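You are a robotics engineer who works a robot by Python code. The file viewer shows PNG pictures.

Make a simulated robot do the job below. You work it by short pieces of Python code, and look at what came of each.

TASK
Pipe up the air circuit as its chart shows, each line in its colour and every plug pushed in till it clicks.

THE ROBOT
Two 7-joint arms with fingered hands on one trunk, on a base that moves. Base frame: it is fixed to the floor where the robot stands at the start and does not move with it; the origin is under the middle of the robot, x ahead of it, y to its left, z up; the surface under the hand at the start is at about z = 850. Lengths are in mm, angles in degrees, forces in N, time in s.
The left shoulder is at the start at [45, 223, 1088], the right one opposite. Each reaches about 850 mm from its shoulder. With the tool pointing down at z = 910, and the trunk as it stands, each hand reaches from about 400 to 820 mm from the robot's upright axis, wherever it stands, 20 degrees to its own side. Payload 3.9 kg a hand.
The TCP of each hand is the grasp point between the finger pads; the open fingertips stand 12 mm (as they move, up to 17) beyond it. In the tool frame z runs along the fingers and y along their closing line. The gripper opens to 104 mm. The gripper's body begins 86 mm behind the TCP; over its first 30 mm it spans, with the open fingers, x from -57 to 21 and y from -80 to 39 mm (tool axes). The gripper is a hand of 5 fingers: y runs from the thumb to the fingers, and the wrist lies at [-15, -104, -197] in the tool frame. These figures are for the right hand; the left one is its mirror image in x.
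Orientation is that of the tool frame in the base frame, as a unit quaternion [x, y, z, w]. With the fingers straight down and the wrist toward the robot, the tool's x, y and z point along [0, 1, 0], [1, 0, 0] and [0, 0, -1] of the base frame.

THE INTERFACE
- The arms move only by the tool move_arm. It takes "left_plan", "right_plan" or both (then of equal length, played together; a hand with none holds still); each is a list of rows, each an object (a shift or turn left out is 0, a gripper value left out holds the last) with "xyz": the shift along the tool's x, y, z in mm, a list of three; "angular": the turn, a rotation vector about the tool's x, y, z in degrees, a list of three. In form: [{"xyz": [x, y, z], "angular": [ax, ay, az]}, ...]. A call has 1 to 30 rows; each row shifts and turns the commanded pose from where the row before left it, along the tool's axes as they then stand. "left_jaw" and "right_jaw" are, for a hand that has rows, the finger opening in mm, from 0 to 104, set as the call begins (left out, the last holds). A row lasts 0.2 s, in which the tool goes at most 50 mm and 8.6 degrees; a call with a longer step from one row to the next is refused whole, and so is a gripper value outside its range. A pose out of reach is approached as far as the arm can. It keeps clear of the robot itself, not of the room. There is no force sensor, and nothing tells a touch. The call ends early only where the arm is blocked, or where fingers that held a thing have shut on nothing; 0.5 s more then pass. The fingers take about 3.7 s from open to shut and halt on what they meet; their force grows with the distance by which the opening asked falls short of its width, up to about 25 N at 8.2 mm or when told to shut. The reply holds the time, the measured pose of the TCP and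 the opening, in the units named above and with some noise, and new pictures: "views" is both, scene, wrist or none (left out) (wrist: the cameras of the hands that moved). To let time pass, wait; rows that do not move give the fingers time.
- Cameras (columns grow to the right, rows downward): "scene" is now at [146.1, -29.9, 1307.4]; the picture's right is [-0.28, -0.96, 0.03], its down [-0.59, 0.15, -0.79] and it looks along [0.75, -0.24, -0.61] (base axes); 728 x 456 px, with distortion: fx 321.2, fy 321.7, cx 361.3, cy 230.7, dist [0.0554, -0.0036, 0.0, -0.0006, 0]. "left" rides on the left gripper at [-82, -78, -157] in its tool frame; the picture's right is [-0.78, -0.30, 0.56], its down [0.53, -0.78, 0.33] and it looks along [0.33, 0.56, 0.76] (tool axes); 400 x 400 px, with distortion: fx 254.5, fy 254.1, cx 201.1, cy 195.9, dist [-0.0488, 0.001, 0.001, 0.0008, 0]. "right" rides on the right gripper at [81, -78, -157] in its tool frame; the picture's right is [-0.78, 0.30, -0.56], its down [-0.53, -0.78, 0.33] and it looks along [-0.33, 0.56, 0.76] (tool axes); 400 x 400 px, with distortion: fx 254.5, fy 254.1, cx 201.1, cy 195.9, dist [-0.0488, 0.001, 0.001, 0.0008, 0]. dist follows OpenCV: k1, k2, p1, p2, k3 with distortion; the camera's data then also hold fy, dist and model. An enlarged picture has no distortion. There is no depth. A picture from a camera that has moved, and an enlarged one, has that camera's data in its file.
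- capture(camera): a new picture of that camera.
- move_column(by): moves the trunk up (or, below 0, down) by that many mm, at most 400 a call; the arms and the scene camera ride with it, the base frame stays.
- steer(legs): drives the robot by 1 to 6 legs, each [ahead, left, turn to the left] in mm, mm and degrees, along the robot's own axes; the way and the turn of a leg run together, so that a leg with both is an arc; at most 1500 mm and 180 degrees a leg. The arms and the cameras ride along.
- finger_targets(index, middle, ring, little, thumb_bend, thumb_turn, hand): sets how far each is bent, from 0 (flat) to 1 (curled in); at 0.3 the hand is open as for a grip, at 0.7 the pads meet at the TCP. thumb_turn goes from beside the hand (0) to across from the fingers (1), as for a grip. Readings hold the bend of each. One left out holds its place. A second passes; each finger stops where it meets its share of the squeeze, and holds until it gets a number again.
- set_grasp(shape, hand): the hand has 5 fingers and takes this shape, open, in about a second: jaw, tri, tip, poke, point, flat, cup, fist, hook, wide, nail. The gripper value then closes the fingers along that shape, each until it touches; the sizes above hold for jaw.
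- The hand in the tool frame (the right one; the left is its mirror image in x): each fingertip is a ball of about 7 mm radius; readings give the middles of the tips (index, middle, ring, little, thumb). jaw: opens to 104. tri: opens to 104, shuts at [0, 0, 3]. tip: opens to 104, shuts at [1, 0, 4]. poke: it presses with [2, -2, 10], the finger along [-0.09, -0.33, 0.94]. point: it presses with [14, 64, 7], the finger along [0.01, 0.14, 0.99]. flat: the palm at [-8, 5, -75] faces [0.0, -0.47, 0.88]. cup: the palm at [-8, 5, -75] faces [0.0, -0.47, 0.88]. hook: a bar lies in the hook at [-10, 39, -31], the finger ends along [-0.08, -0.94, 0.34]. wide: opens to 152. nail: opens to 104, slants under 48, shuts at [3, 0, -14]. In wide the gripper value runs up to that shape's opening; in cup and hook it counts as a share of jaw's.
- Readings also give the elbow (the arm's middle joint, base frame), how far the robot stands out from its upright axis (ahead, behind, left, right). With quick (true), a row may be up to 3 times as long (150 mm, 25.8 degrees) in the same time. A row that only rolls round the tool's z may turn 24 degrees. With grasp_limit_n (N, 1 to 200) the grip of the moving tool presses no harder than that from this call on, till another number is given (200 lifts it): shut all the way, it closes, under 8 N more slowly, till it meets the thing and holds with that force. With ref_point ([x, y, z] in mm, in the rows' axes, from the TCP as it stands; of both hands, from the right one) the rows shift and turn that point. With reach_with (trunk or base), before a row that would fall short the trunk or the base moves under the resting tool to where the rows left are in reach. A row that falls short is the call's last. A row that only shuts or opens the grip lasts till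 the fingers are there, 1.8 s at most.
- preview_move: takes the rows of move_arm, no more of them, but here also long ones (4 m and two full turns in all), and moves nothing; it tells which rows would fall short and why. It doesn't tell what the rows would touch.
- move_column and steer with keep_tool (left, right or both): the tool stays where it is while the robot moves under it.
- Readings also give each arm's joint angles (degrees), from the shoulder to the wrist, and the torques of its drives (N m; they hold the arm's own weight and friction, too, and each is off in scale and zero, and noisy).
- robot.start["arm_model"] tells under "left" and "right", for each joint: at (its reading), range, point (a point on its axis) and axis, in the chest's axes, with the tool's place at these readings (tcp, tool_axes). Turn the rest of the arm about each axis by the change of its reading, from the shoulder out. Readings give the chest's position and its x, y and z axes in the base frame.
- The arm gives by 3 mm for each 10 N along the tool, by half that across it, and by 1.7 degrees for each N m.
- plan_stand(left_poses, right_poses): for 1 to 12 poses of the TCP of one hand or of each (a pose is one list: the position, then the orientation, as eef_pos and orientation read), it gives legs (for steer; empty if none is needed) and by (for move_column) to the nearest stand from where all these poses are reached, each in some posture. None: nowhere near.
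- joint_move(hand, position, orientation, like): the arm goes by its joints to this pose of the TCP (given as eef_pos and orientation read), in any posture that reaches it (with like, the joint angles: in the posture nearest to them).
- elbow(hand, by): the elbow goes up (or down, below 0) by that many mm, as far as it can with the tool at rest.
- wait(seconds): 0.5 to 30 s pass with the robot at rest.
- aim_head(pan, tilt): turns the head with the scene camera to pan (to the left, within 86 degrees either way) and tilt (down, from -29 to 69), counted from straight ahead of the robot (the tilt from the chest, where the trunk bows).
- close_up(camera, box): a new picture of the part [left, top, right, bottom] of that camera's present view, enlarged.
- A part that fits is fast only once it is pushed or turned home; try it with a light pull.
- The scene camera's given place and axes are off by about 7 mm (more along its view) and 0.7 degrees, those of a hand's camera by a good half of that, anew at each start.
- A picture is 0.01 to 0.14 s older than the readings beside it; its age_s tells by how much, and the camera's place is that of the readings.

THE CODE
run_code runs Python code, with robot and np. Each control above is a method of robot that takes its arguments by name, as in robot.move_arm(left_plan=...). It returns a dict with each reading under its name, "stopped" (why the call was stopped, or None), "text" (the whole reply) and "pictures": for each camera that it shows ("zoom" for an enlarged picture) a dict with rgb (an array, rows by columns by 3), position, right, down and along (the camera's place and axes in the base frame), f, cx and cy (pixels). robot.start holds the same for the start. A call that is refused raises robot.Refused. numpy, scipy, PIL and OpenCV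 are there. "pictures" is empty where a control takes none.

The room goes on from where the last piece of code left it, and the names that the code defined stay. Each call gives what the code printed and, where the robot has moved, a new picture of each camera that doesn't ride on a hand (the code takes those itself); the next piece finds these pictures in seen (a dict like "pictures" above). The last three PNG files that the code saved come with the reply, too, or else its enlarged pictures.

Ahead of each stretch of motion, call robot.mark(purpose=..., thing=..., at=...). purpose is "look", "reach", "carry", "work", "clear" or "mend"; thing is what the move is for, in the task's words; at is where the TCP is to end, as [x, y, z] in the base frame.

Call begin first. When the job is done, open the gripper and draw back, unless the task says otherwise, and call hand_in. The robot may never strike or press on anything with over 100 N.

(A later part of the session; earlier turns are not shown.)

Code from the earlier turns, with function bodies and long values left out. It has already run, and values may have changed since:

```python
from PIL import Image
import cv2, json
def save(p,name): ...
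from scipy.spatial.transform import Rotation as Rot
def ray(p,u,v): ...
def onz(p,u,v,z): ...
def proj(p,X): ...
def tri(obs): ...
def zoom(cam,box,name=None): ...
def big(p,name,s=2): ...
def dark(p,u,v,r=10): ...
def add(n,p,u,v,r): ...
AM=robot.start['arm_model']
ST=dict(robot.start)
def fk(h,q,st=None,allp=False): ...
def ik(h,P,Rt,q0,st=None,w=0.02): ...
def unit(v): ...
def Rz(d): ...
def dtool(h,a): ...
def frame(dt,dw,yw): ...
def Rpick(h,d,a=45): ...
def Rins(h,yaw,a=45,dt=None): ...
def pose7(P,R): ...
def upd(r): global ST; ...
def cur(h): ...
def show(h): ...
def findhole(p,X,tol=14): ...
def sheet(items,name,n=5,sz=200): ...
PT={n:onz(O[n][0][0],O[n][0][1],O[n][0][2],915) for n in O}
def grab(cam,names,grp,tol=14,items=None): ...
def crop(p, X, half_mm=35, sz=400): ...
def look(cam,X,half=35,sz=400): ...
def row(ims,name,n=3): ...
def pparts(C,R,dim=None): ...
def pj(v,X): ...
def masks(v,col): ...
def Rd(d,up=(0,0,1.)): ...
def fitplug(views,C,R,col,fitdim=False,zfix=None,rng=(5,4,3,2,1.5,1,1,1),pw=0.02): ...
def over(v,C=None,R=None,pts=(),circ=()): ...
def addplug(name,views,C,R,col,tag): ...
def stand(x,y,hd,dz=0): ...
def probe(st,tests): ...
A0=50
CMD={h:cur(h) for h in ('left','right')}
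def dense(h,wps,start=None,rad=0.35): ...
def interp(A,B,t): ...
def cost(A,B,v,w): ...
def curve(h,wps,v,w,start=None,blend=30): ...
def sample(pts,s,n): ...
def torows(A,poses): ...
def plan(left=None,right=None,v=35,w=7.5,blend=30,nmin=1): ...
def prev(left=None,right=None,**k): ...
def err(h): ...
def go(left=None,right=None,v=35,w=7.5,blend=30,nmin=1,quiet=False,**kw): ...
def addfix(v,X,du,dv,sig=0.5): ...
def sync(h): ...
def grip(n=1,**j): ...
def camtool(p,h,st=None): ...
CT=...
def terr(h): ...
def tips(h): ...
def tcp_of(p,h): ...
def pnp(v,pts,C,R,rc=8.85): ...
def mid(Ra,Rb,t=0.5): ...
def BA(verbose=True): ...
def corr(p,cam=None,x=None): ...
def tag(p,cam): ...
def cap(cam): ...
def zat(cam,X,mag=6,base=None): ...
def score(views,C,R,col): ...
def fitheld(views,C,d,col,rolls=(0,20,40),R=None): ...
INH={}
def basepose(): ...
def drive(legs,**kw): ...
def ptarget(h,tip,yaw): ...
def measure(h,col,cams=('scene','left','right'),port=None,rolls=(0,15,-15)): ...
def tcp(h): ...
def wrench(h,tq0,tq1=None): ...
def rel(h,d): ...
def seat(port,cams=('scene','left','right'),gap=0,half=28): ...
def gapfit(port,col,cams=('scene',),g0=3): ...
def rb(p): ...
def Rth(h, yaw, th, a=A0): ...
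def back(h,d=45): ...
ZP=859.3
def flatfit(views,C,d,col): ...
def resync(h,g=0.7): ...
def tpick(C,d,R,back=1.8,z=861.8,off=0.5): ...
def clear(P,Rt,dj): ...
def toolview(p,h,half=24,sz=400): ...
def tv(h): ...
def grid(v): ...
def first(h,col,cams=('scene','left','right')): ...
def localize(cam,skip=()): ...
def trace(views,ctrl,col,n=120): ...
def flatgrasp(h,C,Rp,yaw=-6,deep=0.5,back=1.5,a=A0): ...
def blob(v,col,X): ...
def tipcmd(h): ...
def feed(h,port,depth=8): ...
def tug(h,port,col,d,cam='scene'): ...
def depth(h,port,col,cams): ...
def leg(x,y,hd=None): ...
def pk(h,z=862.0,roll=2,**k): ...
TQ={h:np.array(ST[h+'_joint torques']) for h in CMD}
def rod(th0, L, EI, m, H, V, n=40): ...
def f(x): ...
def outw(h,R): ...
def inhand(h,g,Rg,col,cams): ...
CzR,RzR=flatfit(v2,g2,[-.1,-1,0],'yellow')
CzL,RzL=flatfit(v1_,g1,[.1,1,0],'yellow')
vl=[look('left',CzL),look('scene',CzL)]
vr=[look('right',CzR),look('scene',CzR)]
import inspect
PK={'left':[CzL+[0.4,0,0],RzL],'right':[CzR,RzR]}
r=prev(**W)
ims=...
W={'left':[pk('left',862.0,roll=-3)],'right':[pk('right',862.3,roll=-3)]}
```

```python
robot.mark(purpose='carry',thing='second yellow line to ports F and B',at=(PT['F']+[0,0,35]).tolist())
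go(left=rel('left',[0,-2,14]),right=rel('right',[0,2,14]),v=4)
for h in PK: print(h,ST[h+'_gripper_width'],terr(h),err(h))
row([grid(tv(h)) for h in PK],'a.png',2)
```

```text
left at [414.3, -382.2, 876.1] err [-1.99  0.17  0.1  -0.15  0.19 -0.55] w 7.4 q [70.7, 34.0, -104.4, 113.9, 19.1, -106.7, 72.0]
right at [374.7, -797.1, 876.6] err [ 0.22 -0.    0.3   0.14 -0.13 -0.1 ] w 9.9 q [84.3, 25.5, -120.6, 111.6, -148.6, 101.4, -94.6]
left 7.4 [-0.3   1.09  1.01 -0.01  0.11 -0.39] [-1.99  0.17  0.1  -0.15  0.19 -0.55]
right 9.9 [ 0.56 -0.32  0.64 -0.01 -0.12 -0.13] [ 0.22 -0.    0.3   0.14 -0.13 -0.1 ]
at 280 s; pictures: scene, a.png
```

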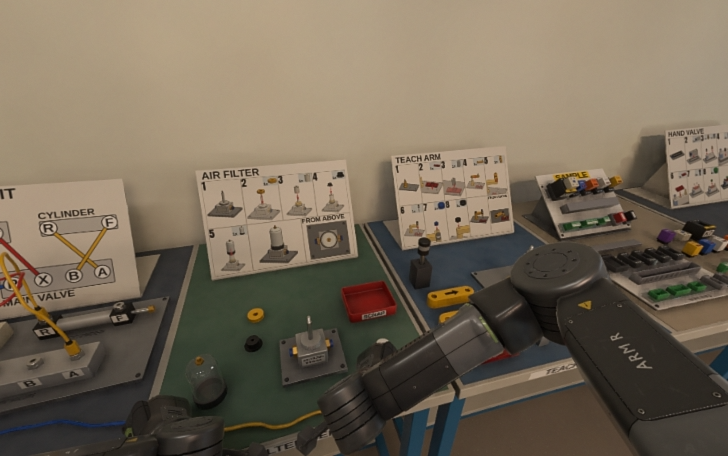

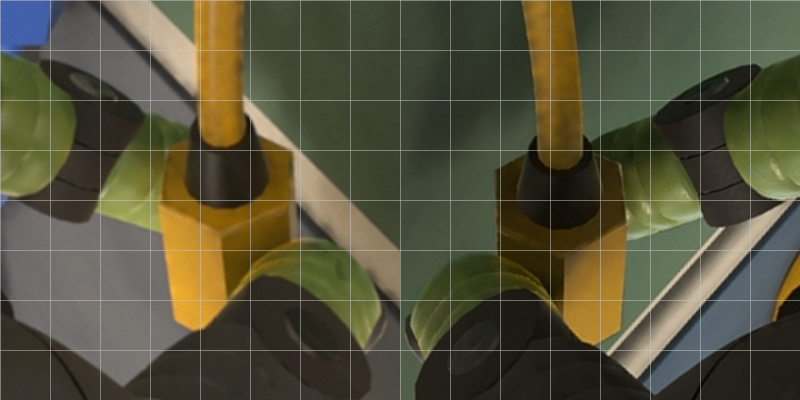

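```python
print(AM['left']['range'],AM['right']['range']); print(ST['chest position'],stand(-34.9,-554.7,-6.1)['chest position'])
for s in [(155,-300),(155,-330),(130,-330),(155,-360),(155,-260)]:
    print(s)
    probe(stand(*s,-6),[('right',f'F{y}',PT['F']+[0,0,12],Rins('right',y,A0)) for y in(-6,8,20)]+[('left',f'B{y}',PT['B']+[0,0,12],Rins('left',y,A0)) for y in(60,70)]+[('left','hi',[640,-170,1130],Rins('left',50,A0)),('right','hi',[740,-320,1130],Rins('right',15,A0))])
```

```text
[[-66.0, 170.0], [-23.0, 147.0], [-147.0, 147.0], [2.0, 144.0], [-164.0, 164.0], [-115.0, 115.0], [-172.0, 172.0]] [[-66.0, 170.0], [-23.0, 147.0], [-147.0, 147.0], [2.0, 144.0], [-164.0, 164.0], [-115.0, 115.0], [-172.0, 172.0]]
[-62.5, -550.2, 1223.8] [ -56.   -553.74 1221.6 ]
(155, -300)
   right F-6 [  49.   13.  -53.   73. -133.   38. -121.] 0.0 [ 389. -609. 1015.]
   right F8 [  51.    9.  -45.   61. -108.   44. -157.] 0.0 [ 402. -588. 1023.]
   right F20 [  58.   10.  -55.   53.  -90.   47. -170.] 14.2 [ 425. -591. 1057.]
   left B60 [ 21.  32. -48. 122. -20. -91. 132.] 0.0 [324.  66. 956.]
   left B70 [  25.   27.  -53.  118.  -23. -102.  139.] 0.0 [345.  40. 954.]
   left hi [  45.   33.  -31.  138.   13. -113.  113.] 0.0 [ 421.   66. 1032.]
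   right hi [  67.   14.  -39.   72. -103.   67. -145.] 0.0 [ 440. -623. 1106.]
(155, -330)
   right F-6 [  49.    9.  -54.   71. -137.   38. -118.] 0.0 [ 395. -618. 1014.]
   right F8 [  52.    6.  -47.   59. -110.   42. -154.] 0.0 [ 408. -600. 1026.]
   right F20 [  59.    6.  -56.   50.  -90.   45. -170.] 11.6 [ 431. -601. 1060.]
   left B60 [ 17.  35. -43. 124. -18. -87. 131.] 0.0 [306.  58. 961.]
   left B70 [ 22.  31. -49. 121. -22. -99. 138.] 0.0 [330.  35. 958.]
   left hi [  42.   37.  -25.  139.   17. -109.  111.] 0.0 [ 401.   62. 1031.]
   right hi [  67.   11.  -41.   72. -105.   66. -143.] 0.0 [ 446. -636. 1108.]
(130, -330)
   right F-6 [  52.    7.  -54.   63. -131.   35. -124.] 0.0 [ 384. -603. 1028.]
   right F8 [  55.    1.  -44.   48. -107.   43. -163.] 0.0 [ 397. -576. 1041.]
   right F20 [  62.    4.  -57.   44.  -90.   44. -170.] 22.5 [ 414. -587. 1072.]
   left B60 [ 20.  34. -42. 120. -16. -85. 130.] 0.0 [294.  51. 962.]
   left B70 [ 25.  31. -48. 117. -20. -96. 137.] 0.0 [318.  29. 962.]
   left hi [  43.   38.  -27.  134.   17. -105.  111.] 0.0 [ 382.   64. 1038.]
   right hi [  70.    8.  -40.   63. -104.   66. -149.] 0.0 [ 430. -619. 1121.]
(155, -360)
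   right F-6 [  50.    6.  -55.   68. -140.   38. -115.] 0.0 [ 401. -625. 1015.]
   right F8 [  53.    3.  -49.   57. -112.   41. -152.] 0.0 [ 414. -612. 1030.]
   right F20 [  60.    2.  -57.   46.  -90.   44. -170.] 10.0 [ 436. -609. 1064.]
   left B60 [ 13.  38. -37. 125. -16. -83. 130.] 0.0 [286.  46. 966.]
   left B70 [ 19.  36. -45. 123. -20. -96. 137.] 0.0 [314.  27. 964.]
   left hi [  37.   42.  -18.  140.   21. -106.  109.] 0.0 [ 379.   55. 1030.]
   right hi [  68.    8.  -42.   70. -107.   64. -141.] 0.0 [ 451. -648. 1111.]
(155, -260)
   right F-6 [  48.   18.  -51.   75. -127.   38. -126.] 0.0 [ 379. -594. 1016.]
   right F8 [  49.   13.  -42.   62. -105.   47. -161.] 0.0 [ 394. -567. 1020.]
   right F20 [  57.   14.  -53.   56.  -90.   49. -170.] 18.8 [ 416. -576. 1054.]
   left B60 [ 25.  26. -54. 119. -22. -95. 134.] 0.0 [344.  74. 951.]
   left B70 [  29.   21.  -58.  114.  -25. -105.  140.] 0.0 [363.  47. 952.]
   left hi [  60.   36.  -51.  135.   19. -113.  130.] 0.0 [ 456.  115. 1093.]
   right hi [  66.   18.  -36.   72. -100.   70. -149.] 0.0 [ 432. -603. 1105.]
at 280 s; pictures: none, as the robot has not moved
```

```python
W={'left':[(rb([436,182,1000]),Rth('left',-4,45)),(rb([455,120,1125]),Rins('left',10,A0))],
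   'right':[(rb([452,-158,1000]),Rth('right',-4,45)),(rb([505,-80,1125]),Rins('right',0,A0))]}
r=prev(**W,v=30,w=6.5); assert 'every row' in r['text']
go(**W,v=30,w=6.5)
row([grid(tv(h)) for h in PK],'a.png',2)
```

```text
16 every row is in reach
left fingertips at the last pose, as now bent (base frame): [[437.0, -486.0, 1123.0], [419.0, -434.0, 1157.0], [414.0, -418.0, 1149.0], [411.0, -407.0, 1143.0], [412.0, -490.0, 1125.0]]
right fingertips at the last pose, as now bent (base frame): [[465.0, -684.0, 1122.0], [457.0, -738.0, 1155.0], [455.0, -754.0, 1148.0], [453.0, -766.0, 1142.0], [440.0, -684.0, 1124.0]]
left at [429.0, -483.1, 1126.6] err [-1.28  0.63  1.6  -0.18  0.37 -0.15] w 6.4 q [70.1, 62.5, -62.2, 130.9, 51.4, -56.3, 107.5]
right at [459.3, -687.0, 1124.8] err [ 0.56  0.91 -0.2  -0.17  0.03 -0.07] w 10.0 q [88.2, 54.3, -83.7, 106.7, -91.3, 35.4, -115.7]
at 284 s; pictures: scene, a.png
```

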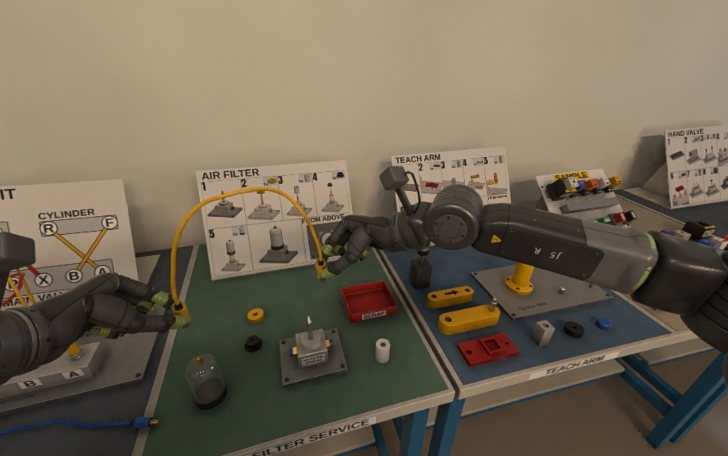

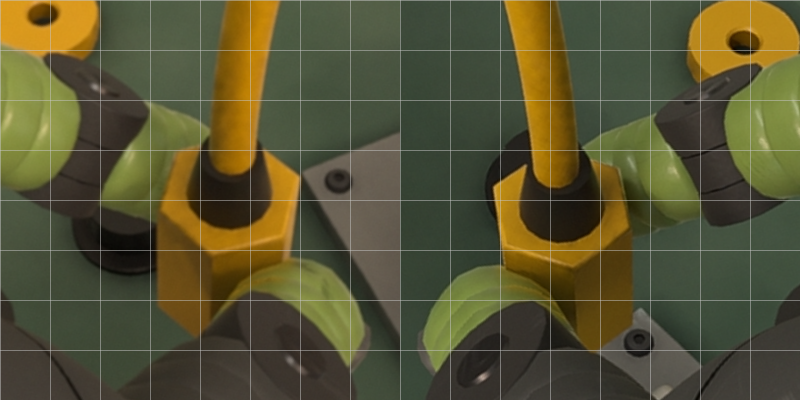

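```python
ims=first('left','yellow')+first('right','yellow'); row(ims,'a.png',3)
vb1R=[look('scene',np.array([480,-366,ZP]),45)]
drive([leg(140,-310)])
```

```text
held C [ 426.5  -486.75 1124.92] d [-0.084, -0.01, -0.996] tilt 4.8 tip [ 424.4  -486.99 1100.06] scores [309, 310, 314, 314]
left in hand [-1.43 -4.25  1.83] [ 0.77 -0.08  0.64] roll 1.0364499489572765
held C [ 453.69 -684.45 1122.12] d [0.016, -0.036, -0.999] tilt 2.3 tip [ 454.08 -685.35 1097.19] scores [397, 433, 383, 423]
right in hand [ 0.02 -5.05  4.5 ] [-0.79  0.02  0.61] roll 46.74583003581864
base [140.6, -308.1, -6.1]
left [ 1.17  1.97  0.17 -0.07  0.53 -0.15]
right [ 2.4  -1.06 -0.31 -0.28  0.04 -0.12]
at 287 s; pictures: scene, a.png
```

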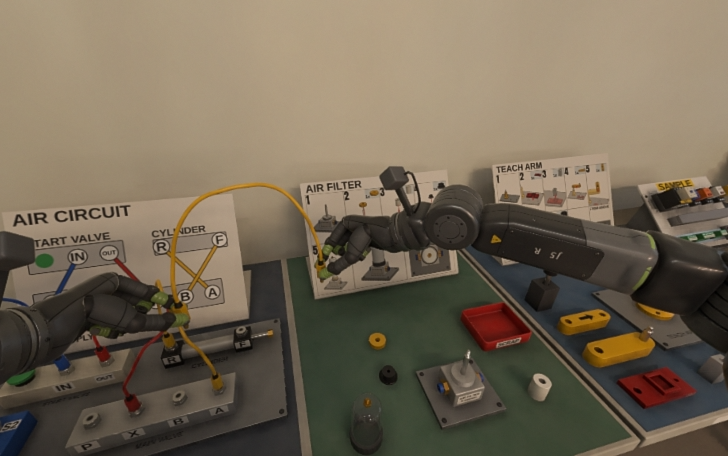

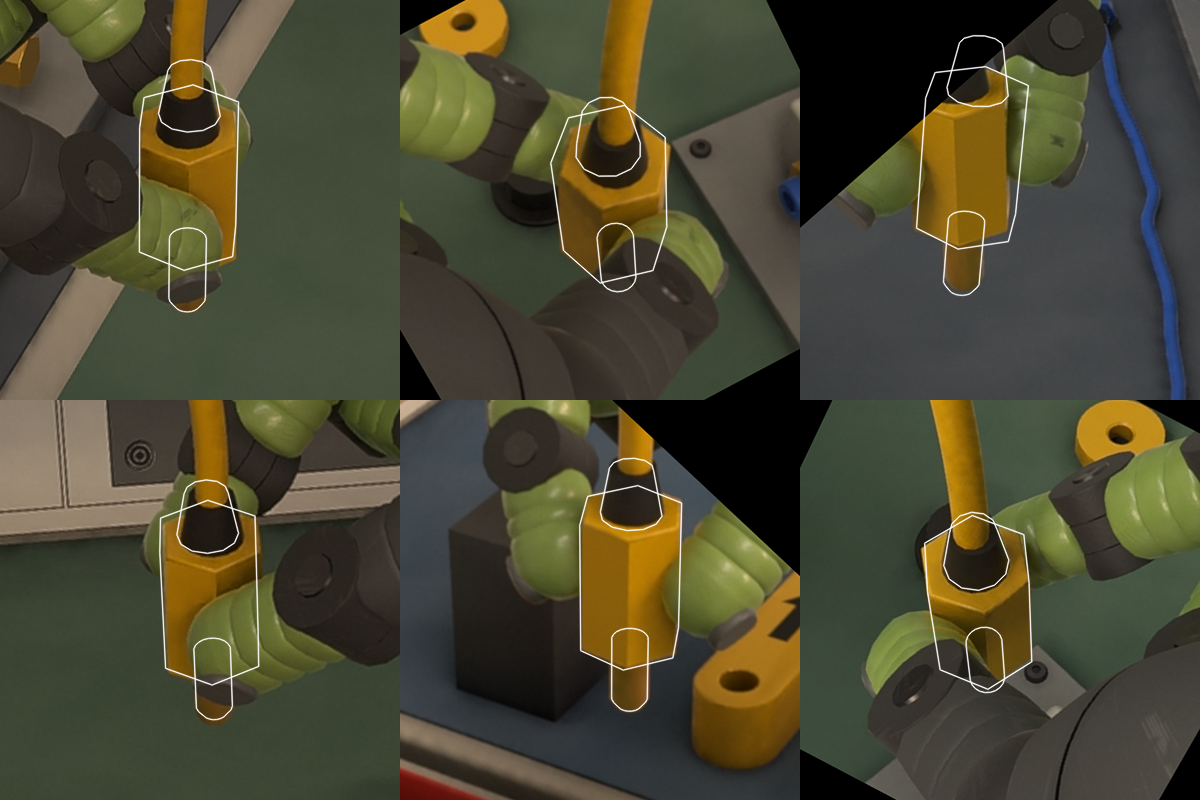

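```python
for h in PK: resync(h)
b=cap('left'); im=b['rgb'].copy()
def camproj(h,pose,X):
    p,R=pose; o=p+R@CT[h][0]; Rc=R@CT[h][1]; c=Rc.T@(np.array(X)-o); return np.array([201.1+254.5*c[0]/c[2],195.9+254.5*c[1]/c[2]]),o
cands=[([630,-205,1135],40),([620,-200,1135],25),([630,-170,1135],50),([640,-150,1135],30),([610,-200,1100],50),([610,-190,1060],55),([600,-200,1100],30)]
im=cv2.resize(im,(800,800))
for i,(p,y) in enumerate(cands):
    uv,o=camproj('left',(np.array(p,float),Rins('left',y,A0)),PT['F']+[0,0,15]); print(i,uv,o)
    cv2.putText(im,str(i),tuple(int(a*2) for a in uv),0,0.7,(255,0,255),2)
Image.fromarray(im).save('a.png'); zoom('scene',[40,230,320,456],'b.png')
```

```text
left resync [ 0.51 -0.28  0.15 -0.1   0.26 -0.07]
right resync [ 0.77 -0.77 -0.18 -0.14 -0.05 -0.09]
0 [245.61 267.15] [ 526.87 -202.97 1298.39]
1 [232.   244.83] [ 520.91 -171.34 1298.39]
2 [273.68 294.76] [ 528.08 -185.91 1298.39]
3 [264.65 269.53] [ 538.79 -130.09 1298.39]
4 [271.27 265.32] [ 508.08 -215.91 1263.39]
5 [295.49 267.76] [ 509.85 -214.73 1223.39]
6 [246.66 230.86] [ 498.79 -180.09 1263.39]
at 287 s; pictures: a.png, b.png
```

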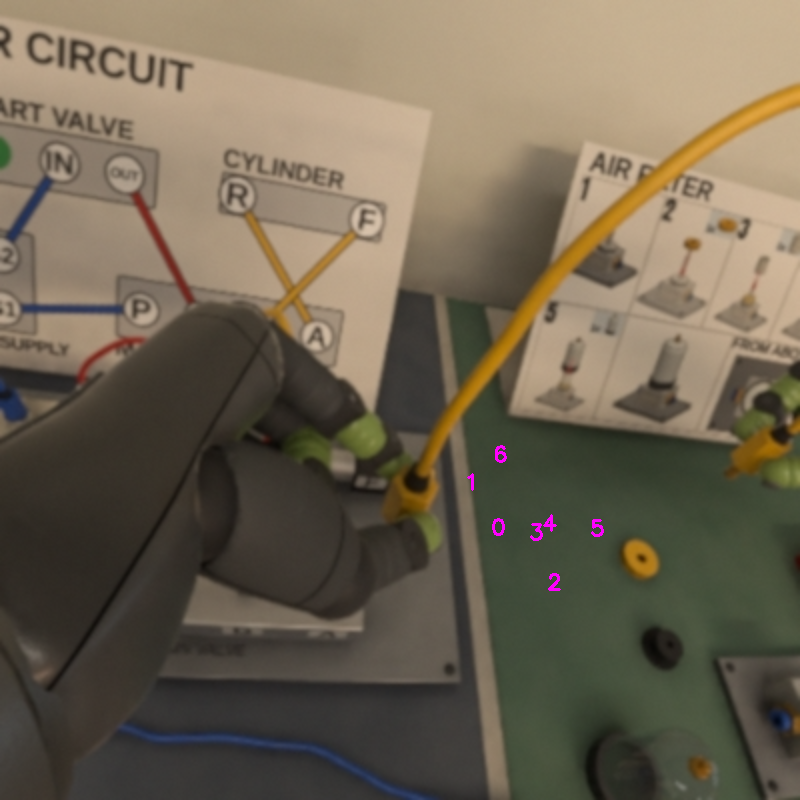

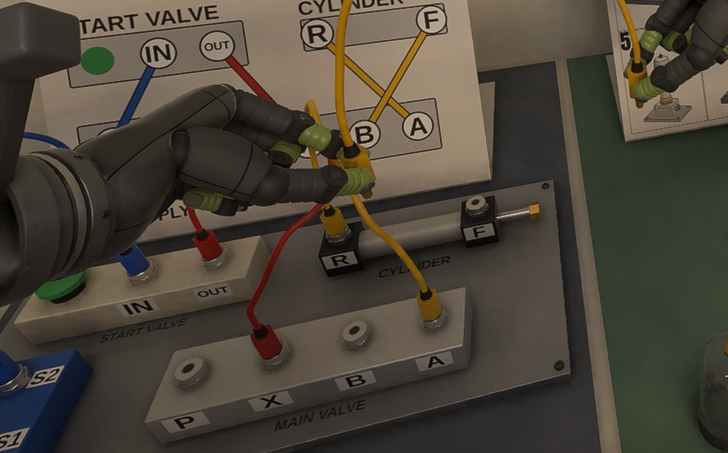

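```python
YF=0
pF=ptarget('right',PT['F']+[0,0,6],YF)
W={'left':[(np.array([622,-203,1088.]),Rins('left',50,A0))],'right':[(pF[0]+[-8,-20,75],pF[1]),pF]}
r=prev(**W,v=28); assert 'every row' in r['text']
robot.mark(purpose='carry',thing='yellow plug to port F',at=pF[0].tolist())
go(**W,v=28)
for c in ('scene','left','right'): localize(c,skip=('F',))
row(measure('right','yellow',port='F'),'a.png',3)
```

```text
12 every row is in reach
left fingertips at the last pose, as now bent (base frame): [[630.0, -201.0, 1087.0], [581.0, -173.0, 1121.0], [567.0, -164.0, 1112.0], [558.0, -157.0, 1106.0], [612.0, -219.0, 1087.0]]
right fingertips at the last pose, as now bent (base frame): [[771.0, -291.0, 939.0], [763.0, -346.0, 970.0], [761.0, -362.0, 962.0], [760.0, -373.0, 955.0], [746.0, -292.0, 939.0]]
left at [620.5, -203.2, 1087.2] err [-1.5  -0.2  -0.8   0.07  0.34 -0.3 ] w 7.0 q [65.8, 46.7, -67.4, 136.9, 20.2, -102.9, 143.4]
right at [765.0, -294.6, 941.6] err [ 0.29 -1.07  0.11 -0.24 -0.11 -0.15] w 9.6 q [70.0, 15.9, -84.8, 61.1, -90.5, 21.0, -133.9]
scene ['B'] [ 0.07  0.05  0.01 -0.01  0.02 -0.01] chi2 0.0
left ['S1'] [ 0.06 -0.01  0.04  0.    0.01  0.  ] chi2 0.0
right ['B'] [ 0.38 -0.49  0.59  0.07  0.06  0.  ] chi2 1.2
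held C [ 759.98 -293.54  938.71] d [-0.12, 0.032, -0.992] tilt 7.1 tip [ 756.98 -292.74  913.96] scores [352, 390, 379]
right in hand [-2.25 -4.69  1.75] [-0.76 -0.1   0.64] ('tip-port', array([-2.64, -2.77,  6.08]))
at 291 s; pictures: scene, a.png
```

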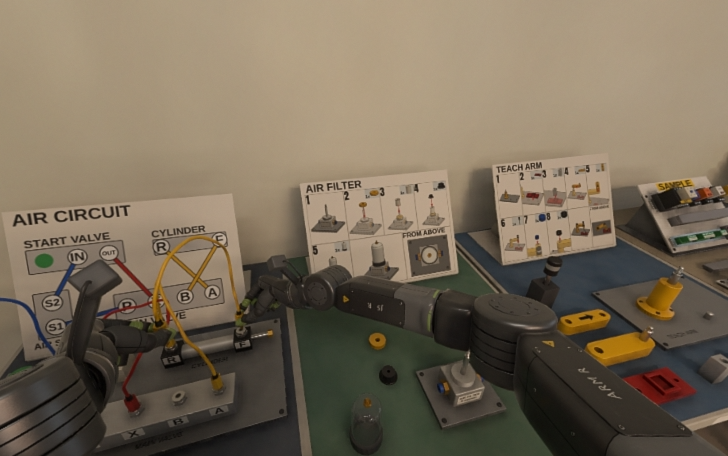

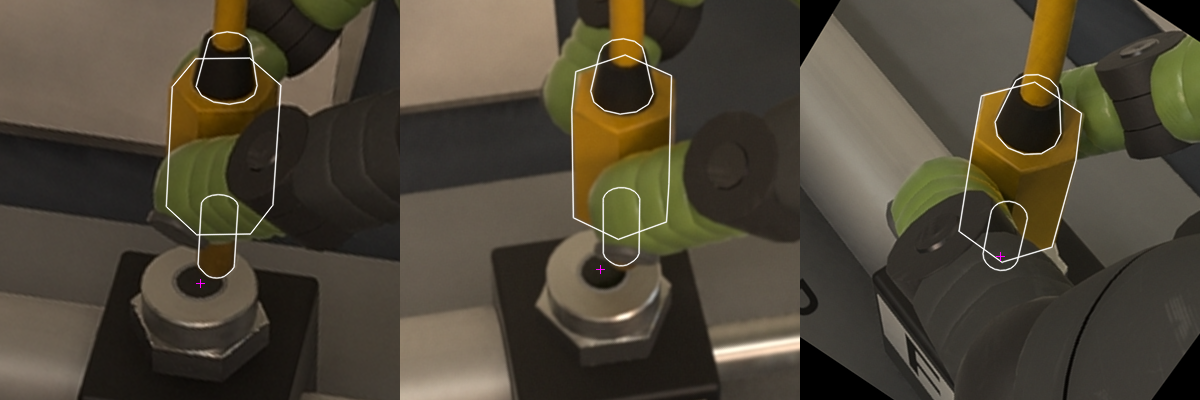

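```python
print(terr('right'),err('right'),ST['right_fingertips'])
t=tv('right'); Rt=Rins('right',0,A0)
old=(np.array([0.02,-5.05,4.5]),)
ims=[grid(t),over(t,Rt@INH['right'][0],Rt@INH['right'][1]),grid(tv('left'))]
vs=[look(c,PT['F']+[0,0,20],30) for c in('scene','left','right')]
row(ims+vs,'a.png',3)
```

```text
[ 0.67 -1.99  0.69 -0.28 -0.19 -0.21] [ 0.29 -1.07  0.11 -0.24 -0.11 -0.15] [[1.3, 6.9, 3.7], [-8.9, -2.1, -58.6], [-25.6, -3.5, -66.0], [-37.0, -4.7, -71.1], [1.0, -17.9, 1.7]]
at 291 s; pictures: a.png
```

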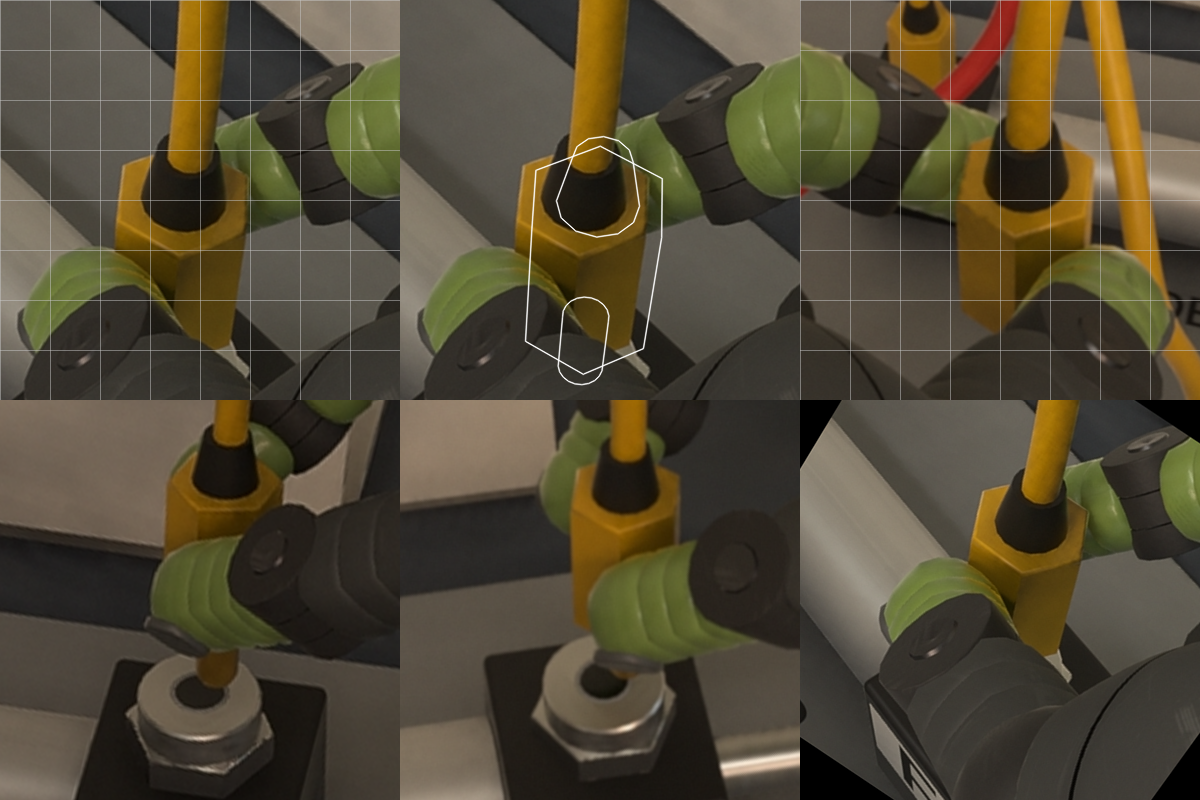

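```python
c,Rp=INH['right']; d=Rp[:,2]; d2=unit(d+[0,0.02,0]); INH['right']=(c,Rot.from_rotvec(np.cross(d,d2)).as_matrix()@Rp)
pF=ptarget('right',PT['F']+[0,0,3.5],YF); go(right=[pF],v=6,w=3)
localize('right',skip=('F',))
row(measure('right','yellow',port='F')+[look(c,PT['F']+[0,0,8],20) for c in('scene','left','right')],'a.png',3)
```

```text
right at [765.4, -292.0, 939.5] err [ 1.35 -2.12 -0.06 -0.24  0.31 -0.08] w 10.1 q [71.6, 16.5, -90.3, 63.6, -99.9, 14.4, -125.1]
right ['B'] [ 0.24 -0.42  0.48  0.06  0.04  0.01] chi2 0.7
held C [ 760.56 -291.19  934.79] d [0.027, -0.013, -1.0] tilt 1.7 tip [ 761.24 -291.52  909.85] scores [410, 418, 396]
right in hand [-4.27 -3.88  1.84] [-0.78 -0.06  0.63] ('tip-port', array([ 1.62, -1.55,  1.98]))
at 292 s; pictures: scene, a.png
```

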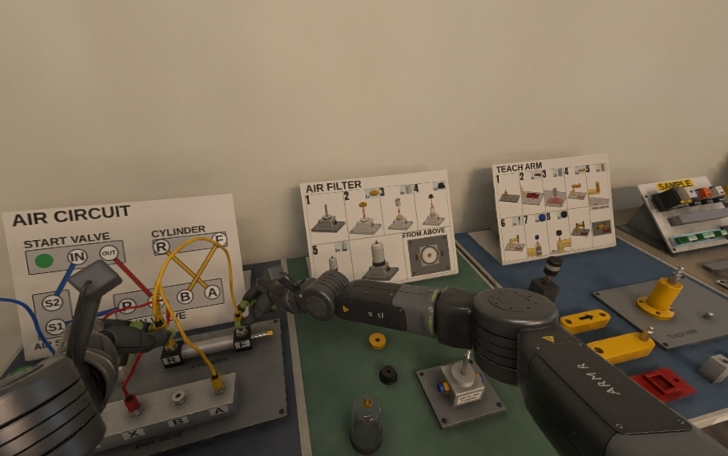

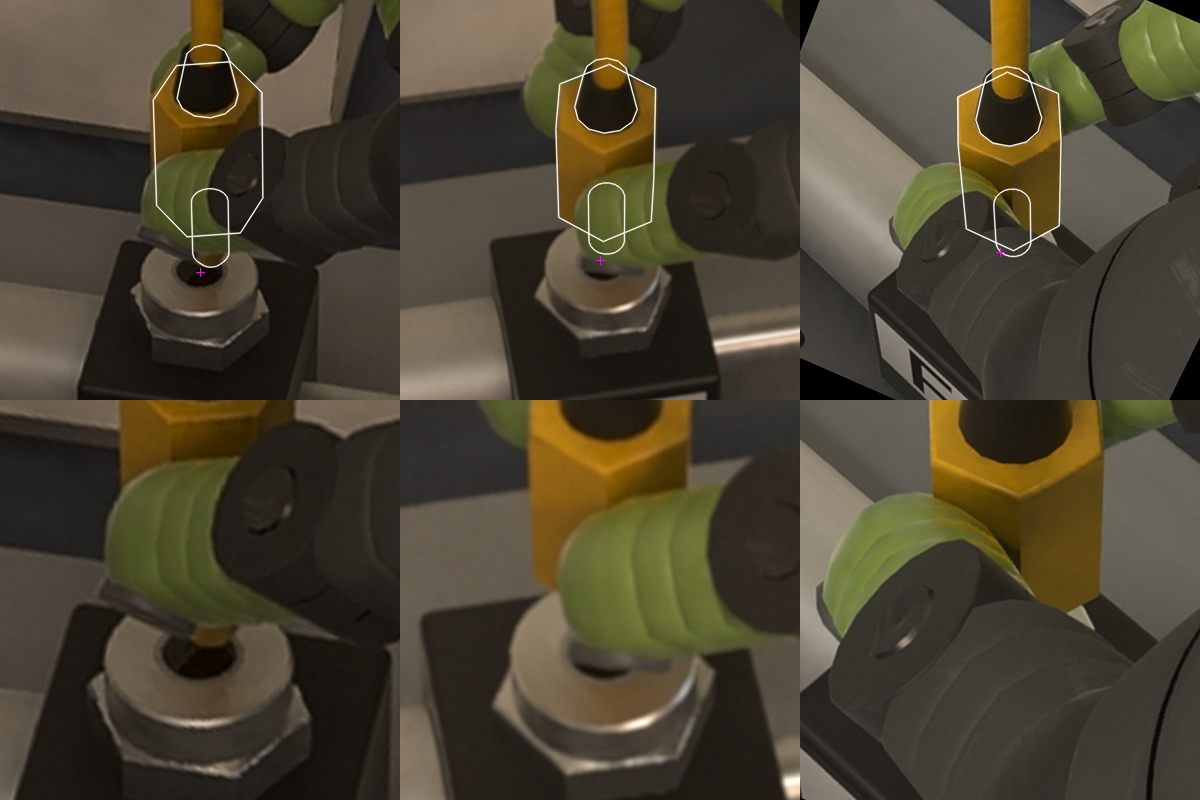

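```python
feed('right','F'); localize('right'); depth('right','F','yellow',('scene','left','right')); row(seat('F')+[grid(tv('right'))],'a.png',4)
```

```text
right at [761.9, -290.7, 931.6] err [-0.54 -2.37  2.02  0.01 -0.01  0.05] w 7.9 q [70.8, 16.0, -90.5, 62.8, -99.6, 13.5, -125.8]
force [ 1.07  0.72 -5.12] [ 0.04 -2.65  2.83 -0.05  0.13 -0.03]
right ['B'] [ 0.03 -0.42  0.32  0.05  0.02  0.02] chi2 0.4
held C [ 759.17 -288.4   926.14] d [0.008, -0.077, -0.997] tilt 4.5 tip [ 759.36 -290.33  901.27] scores [417]
tip-port [-0.26 -0.36 -6.6 ] centre-port [-0.44  1.58 18.27]
at 295 s; pictures: scene, a.png
```

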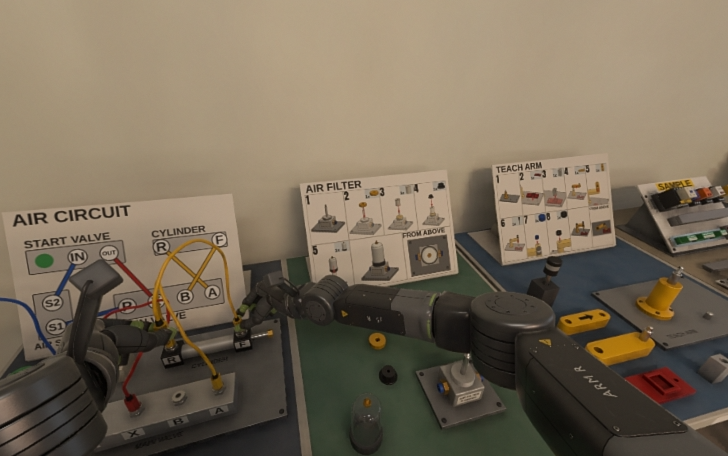

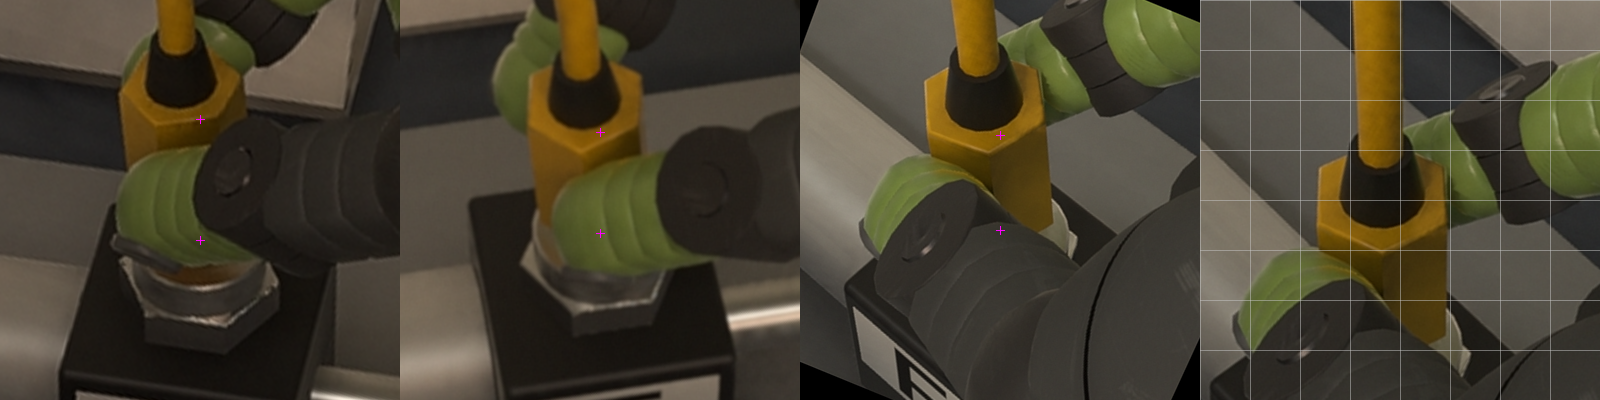

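```python
p,R=CMD['right']; go(right=[(p+[-0.2,-1.0,-3],R),(p+[-0.8,-1.2,-15.5],R)],v=3,blend=1)
print(wrench('right',TQ['right']),terr('right')); gapfit('F','yellow',('scene','left')); row(seat('F')+[grid(tv('right'))],'a.png',4)
```

```text
right at [763.4, -289.9, 921.8] err [ 1.76 -0.37  7.72  0.41 -0.27 -0.14] w 6.5 q [69.5, 15.5, -90.2, 61.3, -96.3, 12.2, -130.3]
[  0.59   2.33 -14.13] [ 2.37 -2.06  8.28  0.26 -0.23 -0.07]
F score,gap,roll,dx [array([ 0.57,  0.  , 44.  , -0.8 ]), array([ 0.47,  1.  , 48.  , -0.4 ])]
at 296 s; pictures: scene, a.png
```

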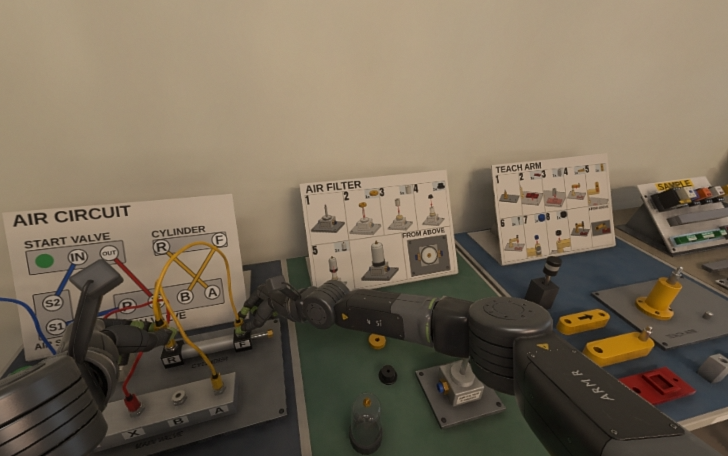

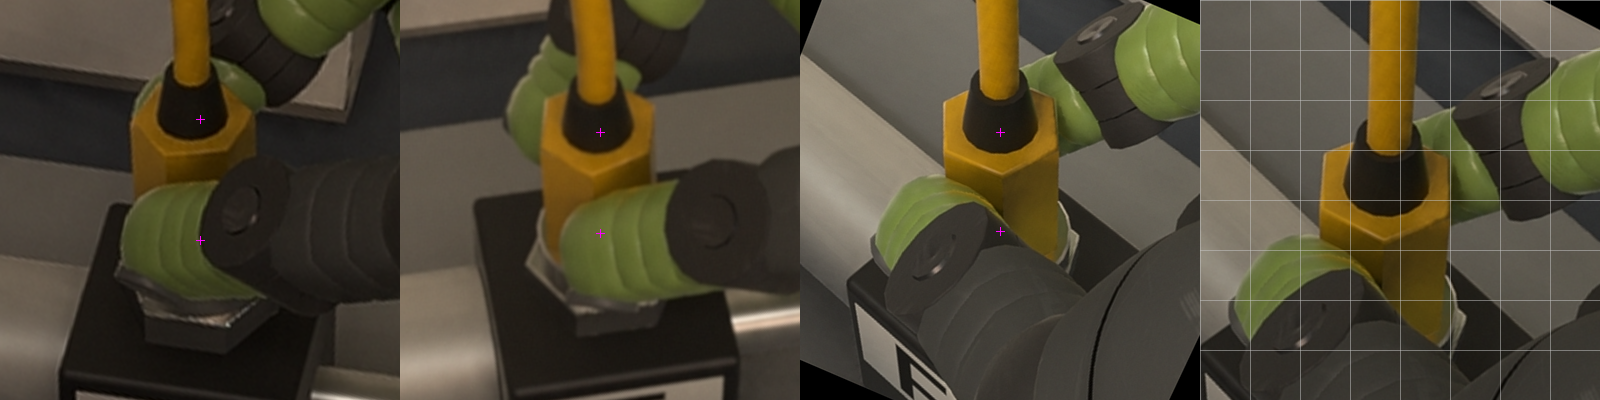

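```python
for c in('scene','left','right'): localize(c)
gapfit('A','yellow',('scene',)); gapfit('F','yellow',('scene','left','right'))
row(seat('A')+seat('F'),'a.png',3)
```

```text
scene ['B'] [ 0.08  0.06  0.01 -0.01  0.02 -0.02] chi2 0.0
left ['S1'] [-0.46  0.2  -0.28 -0.03 -0.1  -0.02] chi2 0.9
right ['B'] [ 0.12  0.07  0.04 -0.    0.01 -0.01] chi2 0.0
A score,gap,roll,dx [array([ 0.52, -0.75,  4.  ,  0.4 ])]
F score,gap,roll,dx [array([ 0.58, -0.5 , 44.  , -0.4 ]), array([ 0.46, -0.25, 36.  , -0.8 ]), array([ 0.55,  1.  , 44.  , -0.  ])]
at 296 s; pictures: a.png
```

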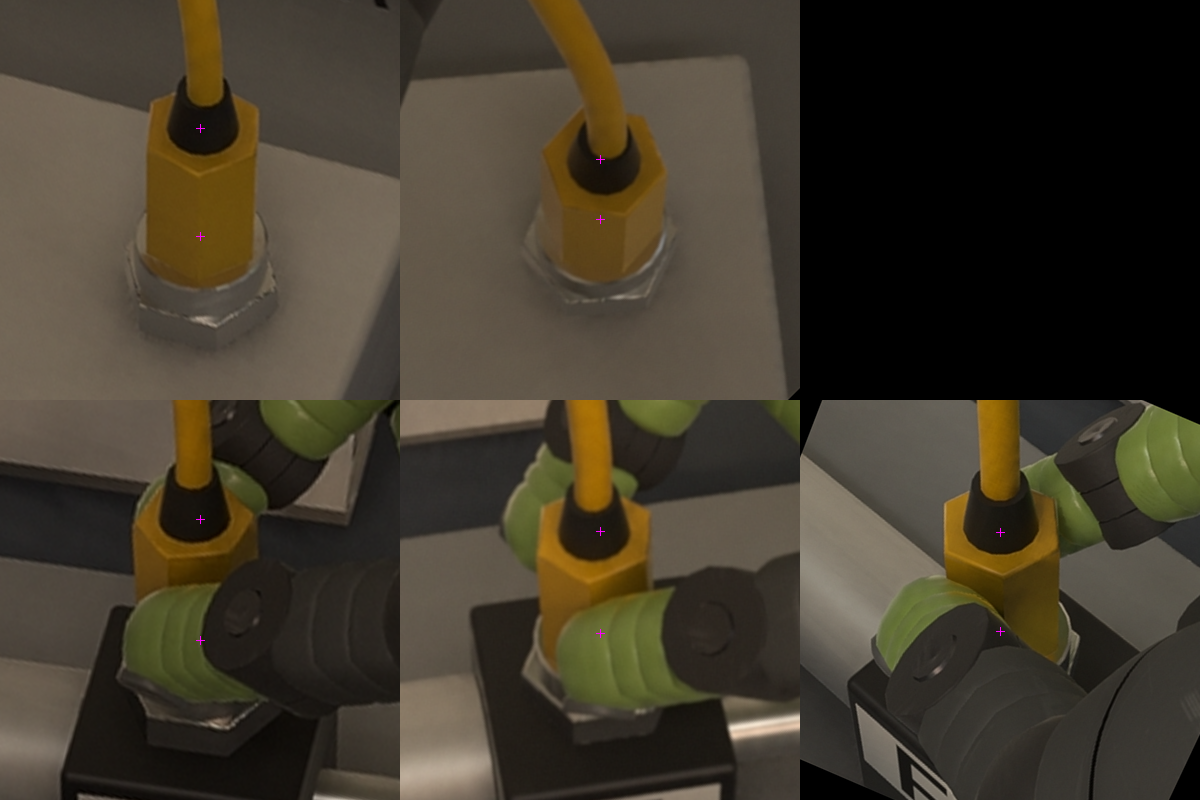

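```python
tug('right','F','yellow',[1,0,15],'scene')
```

```text
right at [763.0, -290.5, 923.9] err [ 0.36 -0.97 -5.18 -0.32  0.32  0.1 ] w 7.4 q [70.5, 16.0, -90.7, 62.6, -99.6, 13.4, -126.2]
[-4.28 -3.5  11.7 ] [ 1.31 -0.95 -2.84 -0.37  0.44 -0.04]
scene ['B'] [ 0.07  0.07  0.01 -0.01  0.02 -0.02] chi2 0.0
F score,gap,roll,dx [array([ 0.5, -1. , 44. ,  0.4])]
at 298 s; pictures: scene, a.png
```

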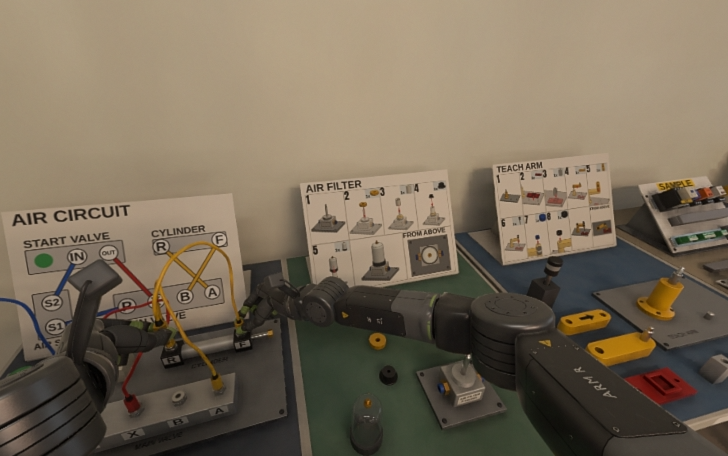

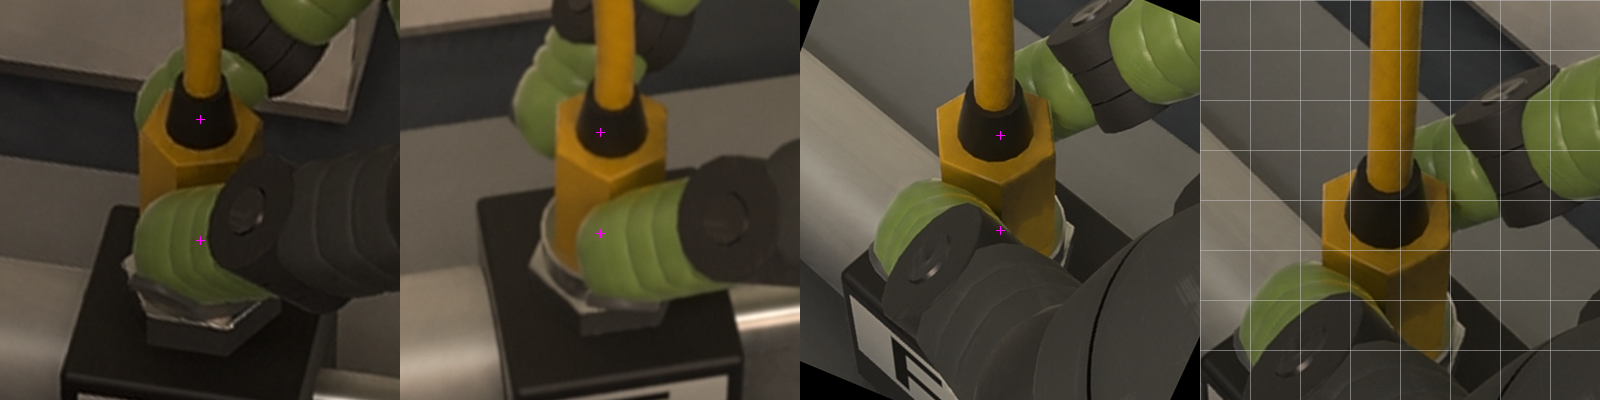

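```python
for p,y in [([745,-410,990],20),([745,-410,990],0),([700,-400,990],0),([700,-400,990],15),([760,-380,980],15),([650,-420,1000],0)]:
    print(p,y,camproj('right',(np.array(p,float),Rins('right',y,A0)),PT['B']+[0,0,15]),camproj('right',(np.array(p,float),Rins('right',y,A0)),PT['P'])[0])
ims=measure('left','yellow',cams=('scene','left')); row(ims+[grid(tv('left'))],'a.png',3)
Image.fromarray(cv2.resize(cap('left')['rgb'],(800,800),interpolation=cv2.INTER_CUBIC)).save('b.png'); Image.fromarray(cv2.resize(cap('right')['rgb'],(800,800),interpolation=cv2.INTER_CUBIC)).save('c.png')
print(ST['left_fingertips'])
```

```text
[745, -410, 990] 20 (array([ 31.35, 246.77]), array([ 695.24, -500.45, 1153.24])) [ 13.3  210.17]
[745, -410, 990] 0 (array([ -8.74, 319.2 ]), array([ 667.3 , -477.98, 1153.24])) [-50.   287.46]
[700, -400, 990] 0 (array([ 26.27, 280.47]), array([ 622.3 , -467.98, 1153.24])) [-18.74 257.53]
[700, -400, 990] 15 (array([ 53.87, 236.18]), array([ 642.54, -485.77, 1153.24])) [ 25.45 206.57]
[760, -380, 980] 15 (array([ 15.1, 281.4]), array([ 702.54, -465.77, 1143.24])) [ -8.41 238.39]
[650, -420, 1000] 0 (array([ 47.53, 243.52]), array([ 572.3 , -487.98, 1163.24])) [  3.97 228.9 ]
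held C [ 620.65 -209.33 1088.4 ] d [0.005, -0.023, -1.0] tilt 1.4 tip [ 620.78 -209.91 1063.45] scores [313, 98, 321]
left in hand [-2.26 -5.72  2.07] [ 0.75 -0.01  0.66] 
[[-1.8, 7.9, 4.7], [8.2, -2.2, -58.6], [25.8, -4.6, -65.5], [36.6, -4.5, -70.3], [-1.3, -16.1, 3.0]]
at 298 s; pictures: a.png, b.png, c.png
```

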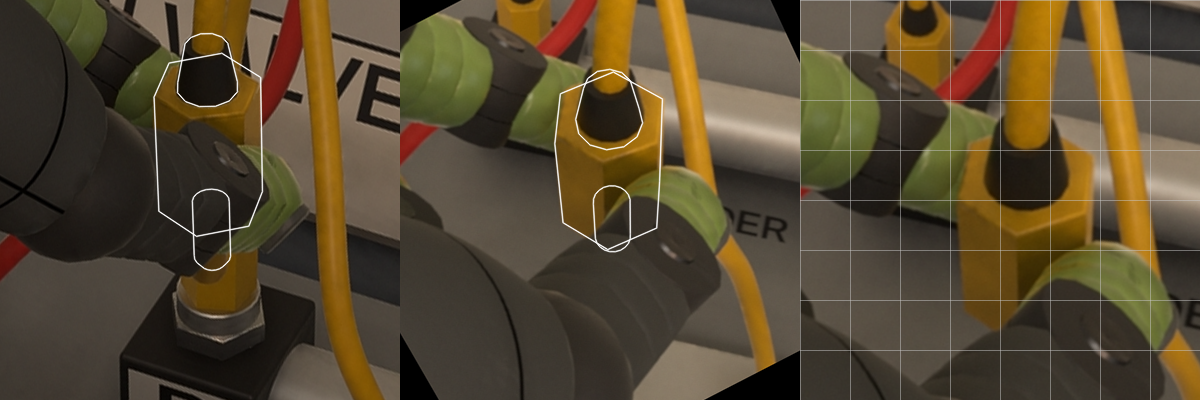

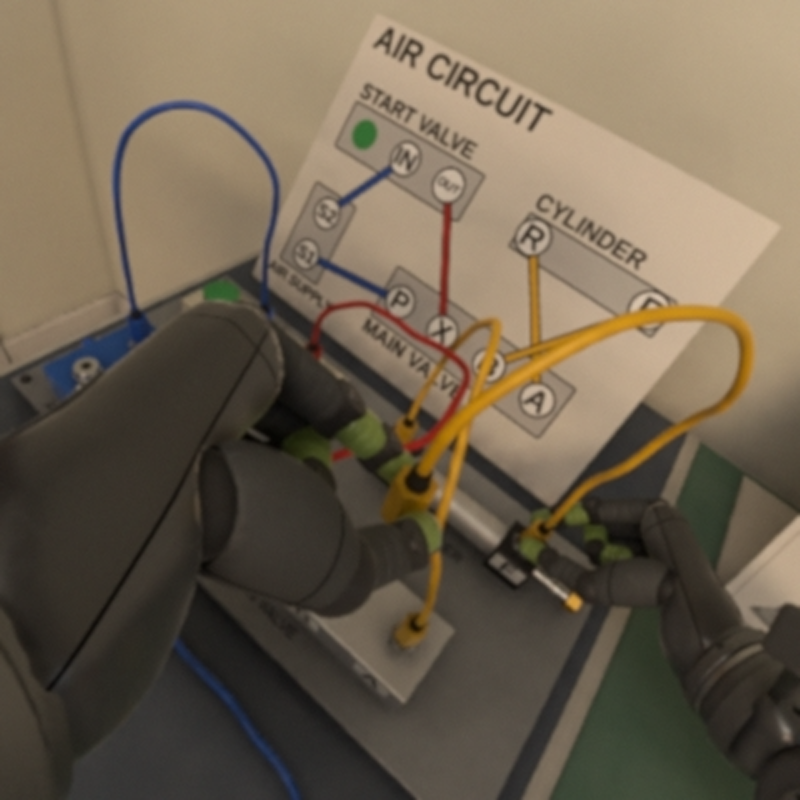

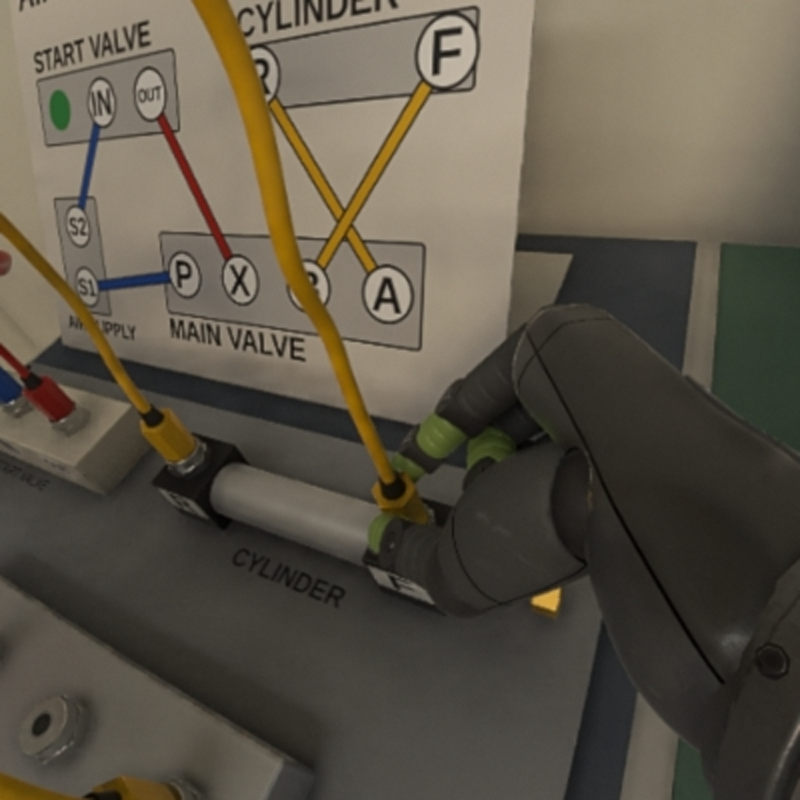

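```python
YB=66
pB=ptarget('left',PT['B']+[0,0,6],YB)
robot.mark(purpose='clear',thing='plug in F',at=[735,-365,985])
grip(right=32)
W={'left':[(pB[0]+[-30,-4,75],mid(CMD['left'][1],pB[1],0.8)),(pB[0]+[-26,-3,10],pB[1]),pB],'right':[back('right',55),(np.array([735,-365,985.]),Rins('right',14,A0))]}
r=prev(**W,v=20,blend=15); assert 'every row' in r['text']
robot.mark(purpose='carry',thing='yellow plug to port B',at=pB[0].tolist())
go(**W,v=20,blend=15)
for c in ('scene','left','right'): localize(c,skip=('B',))
row(measure('left','yellow',port='B')+[grid(tv('left')),cap('left'),cap('right')],'a.png',3)
```

```text
right w 33.0 tips [[0.5, 23.3, 4.1], [0.0, -25.0, 2.9]] err [ 0.56 -1.97 -0.28 -0.18  0.17  0.04]
10 every row is in reach
left fingertips at the last pose, as now bent (base frame): [[656.0, -173.0, 937.0], [601.0, -160.0, 972.0], [586.0, -155.0, 964.0], [575.0, -151.0, 958.0], [643.0, -195.0, 938.0]]
right fingertips at the last pose, as now bent (base frame): [[757.0, -357.0, 982.0], [742.0, -408.0, 1010.0], [743.0, -426.0, 1003.0], [745.0, -436.0, 997.0], [711.0, -370.0, 983.0]]
left at [648.5, -177.9, 938.4] err [-0.76 -0.85 -0.2  -0.16  0.2  -0.2 ] w 7.5 q [44.4, 39.1, -70.3, 120.2, -5.4, -101.9, 151.4]
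right at [735.6, -364.7, 983.2] err [ 0.6   0.3  -1.8   0.03  0.24  0.09] w 33.0 q [70.1, 24.8, -74.3, 63.0, -67.9, 39.9, -167.4]
scene ['P'] [ 0.08  0.07  0.03 -0.01  0.02 -0.02] chi2 0.1
left ['S1'] [-0.13  0.28  0.04 -0.04 -0.01 -0.02] chi2 0.2
right ['P'] [-0.1   0.09 -0.08 -0.01 -0.02 -0.01] chi2 0.1
held C [ 649.54 -182.21  936.91] d [-0.05, -0.064, -0.997] tilt 4.7 tip [ 648.29 -183.81  912.04] scores [425, 419, 424]
left in hand [-0.32 -4.63  2.85] [ 0.76 -0.09  0.64] ('tip-port', array([-1.42, -0.3 ,  4.13]))
at 303 s; pictures: scene, a.png
```

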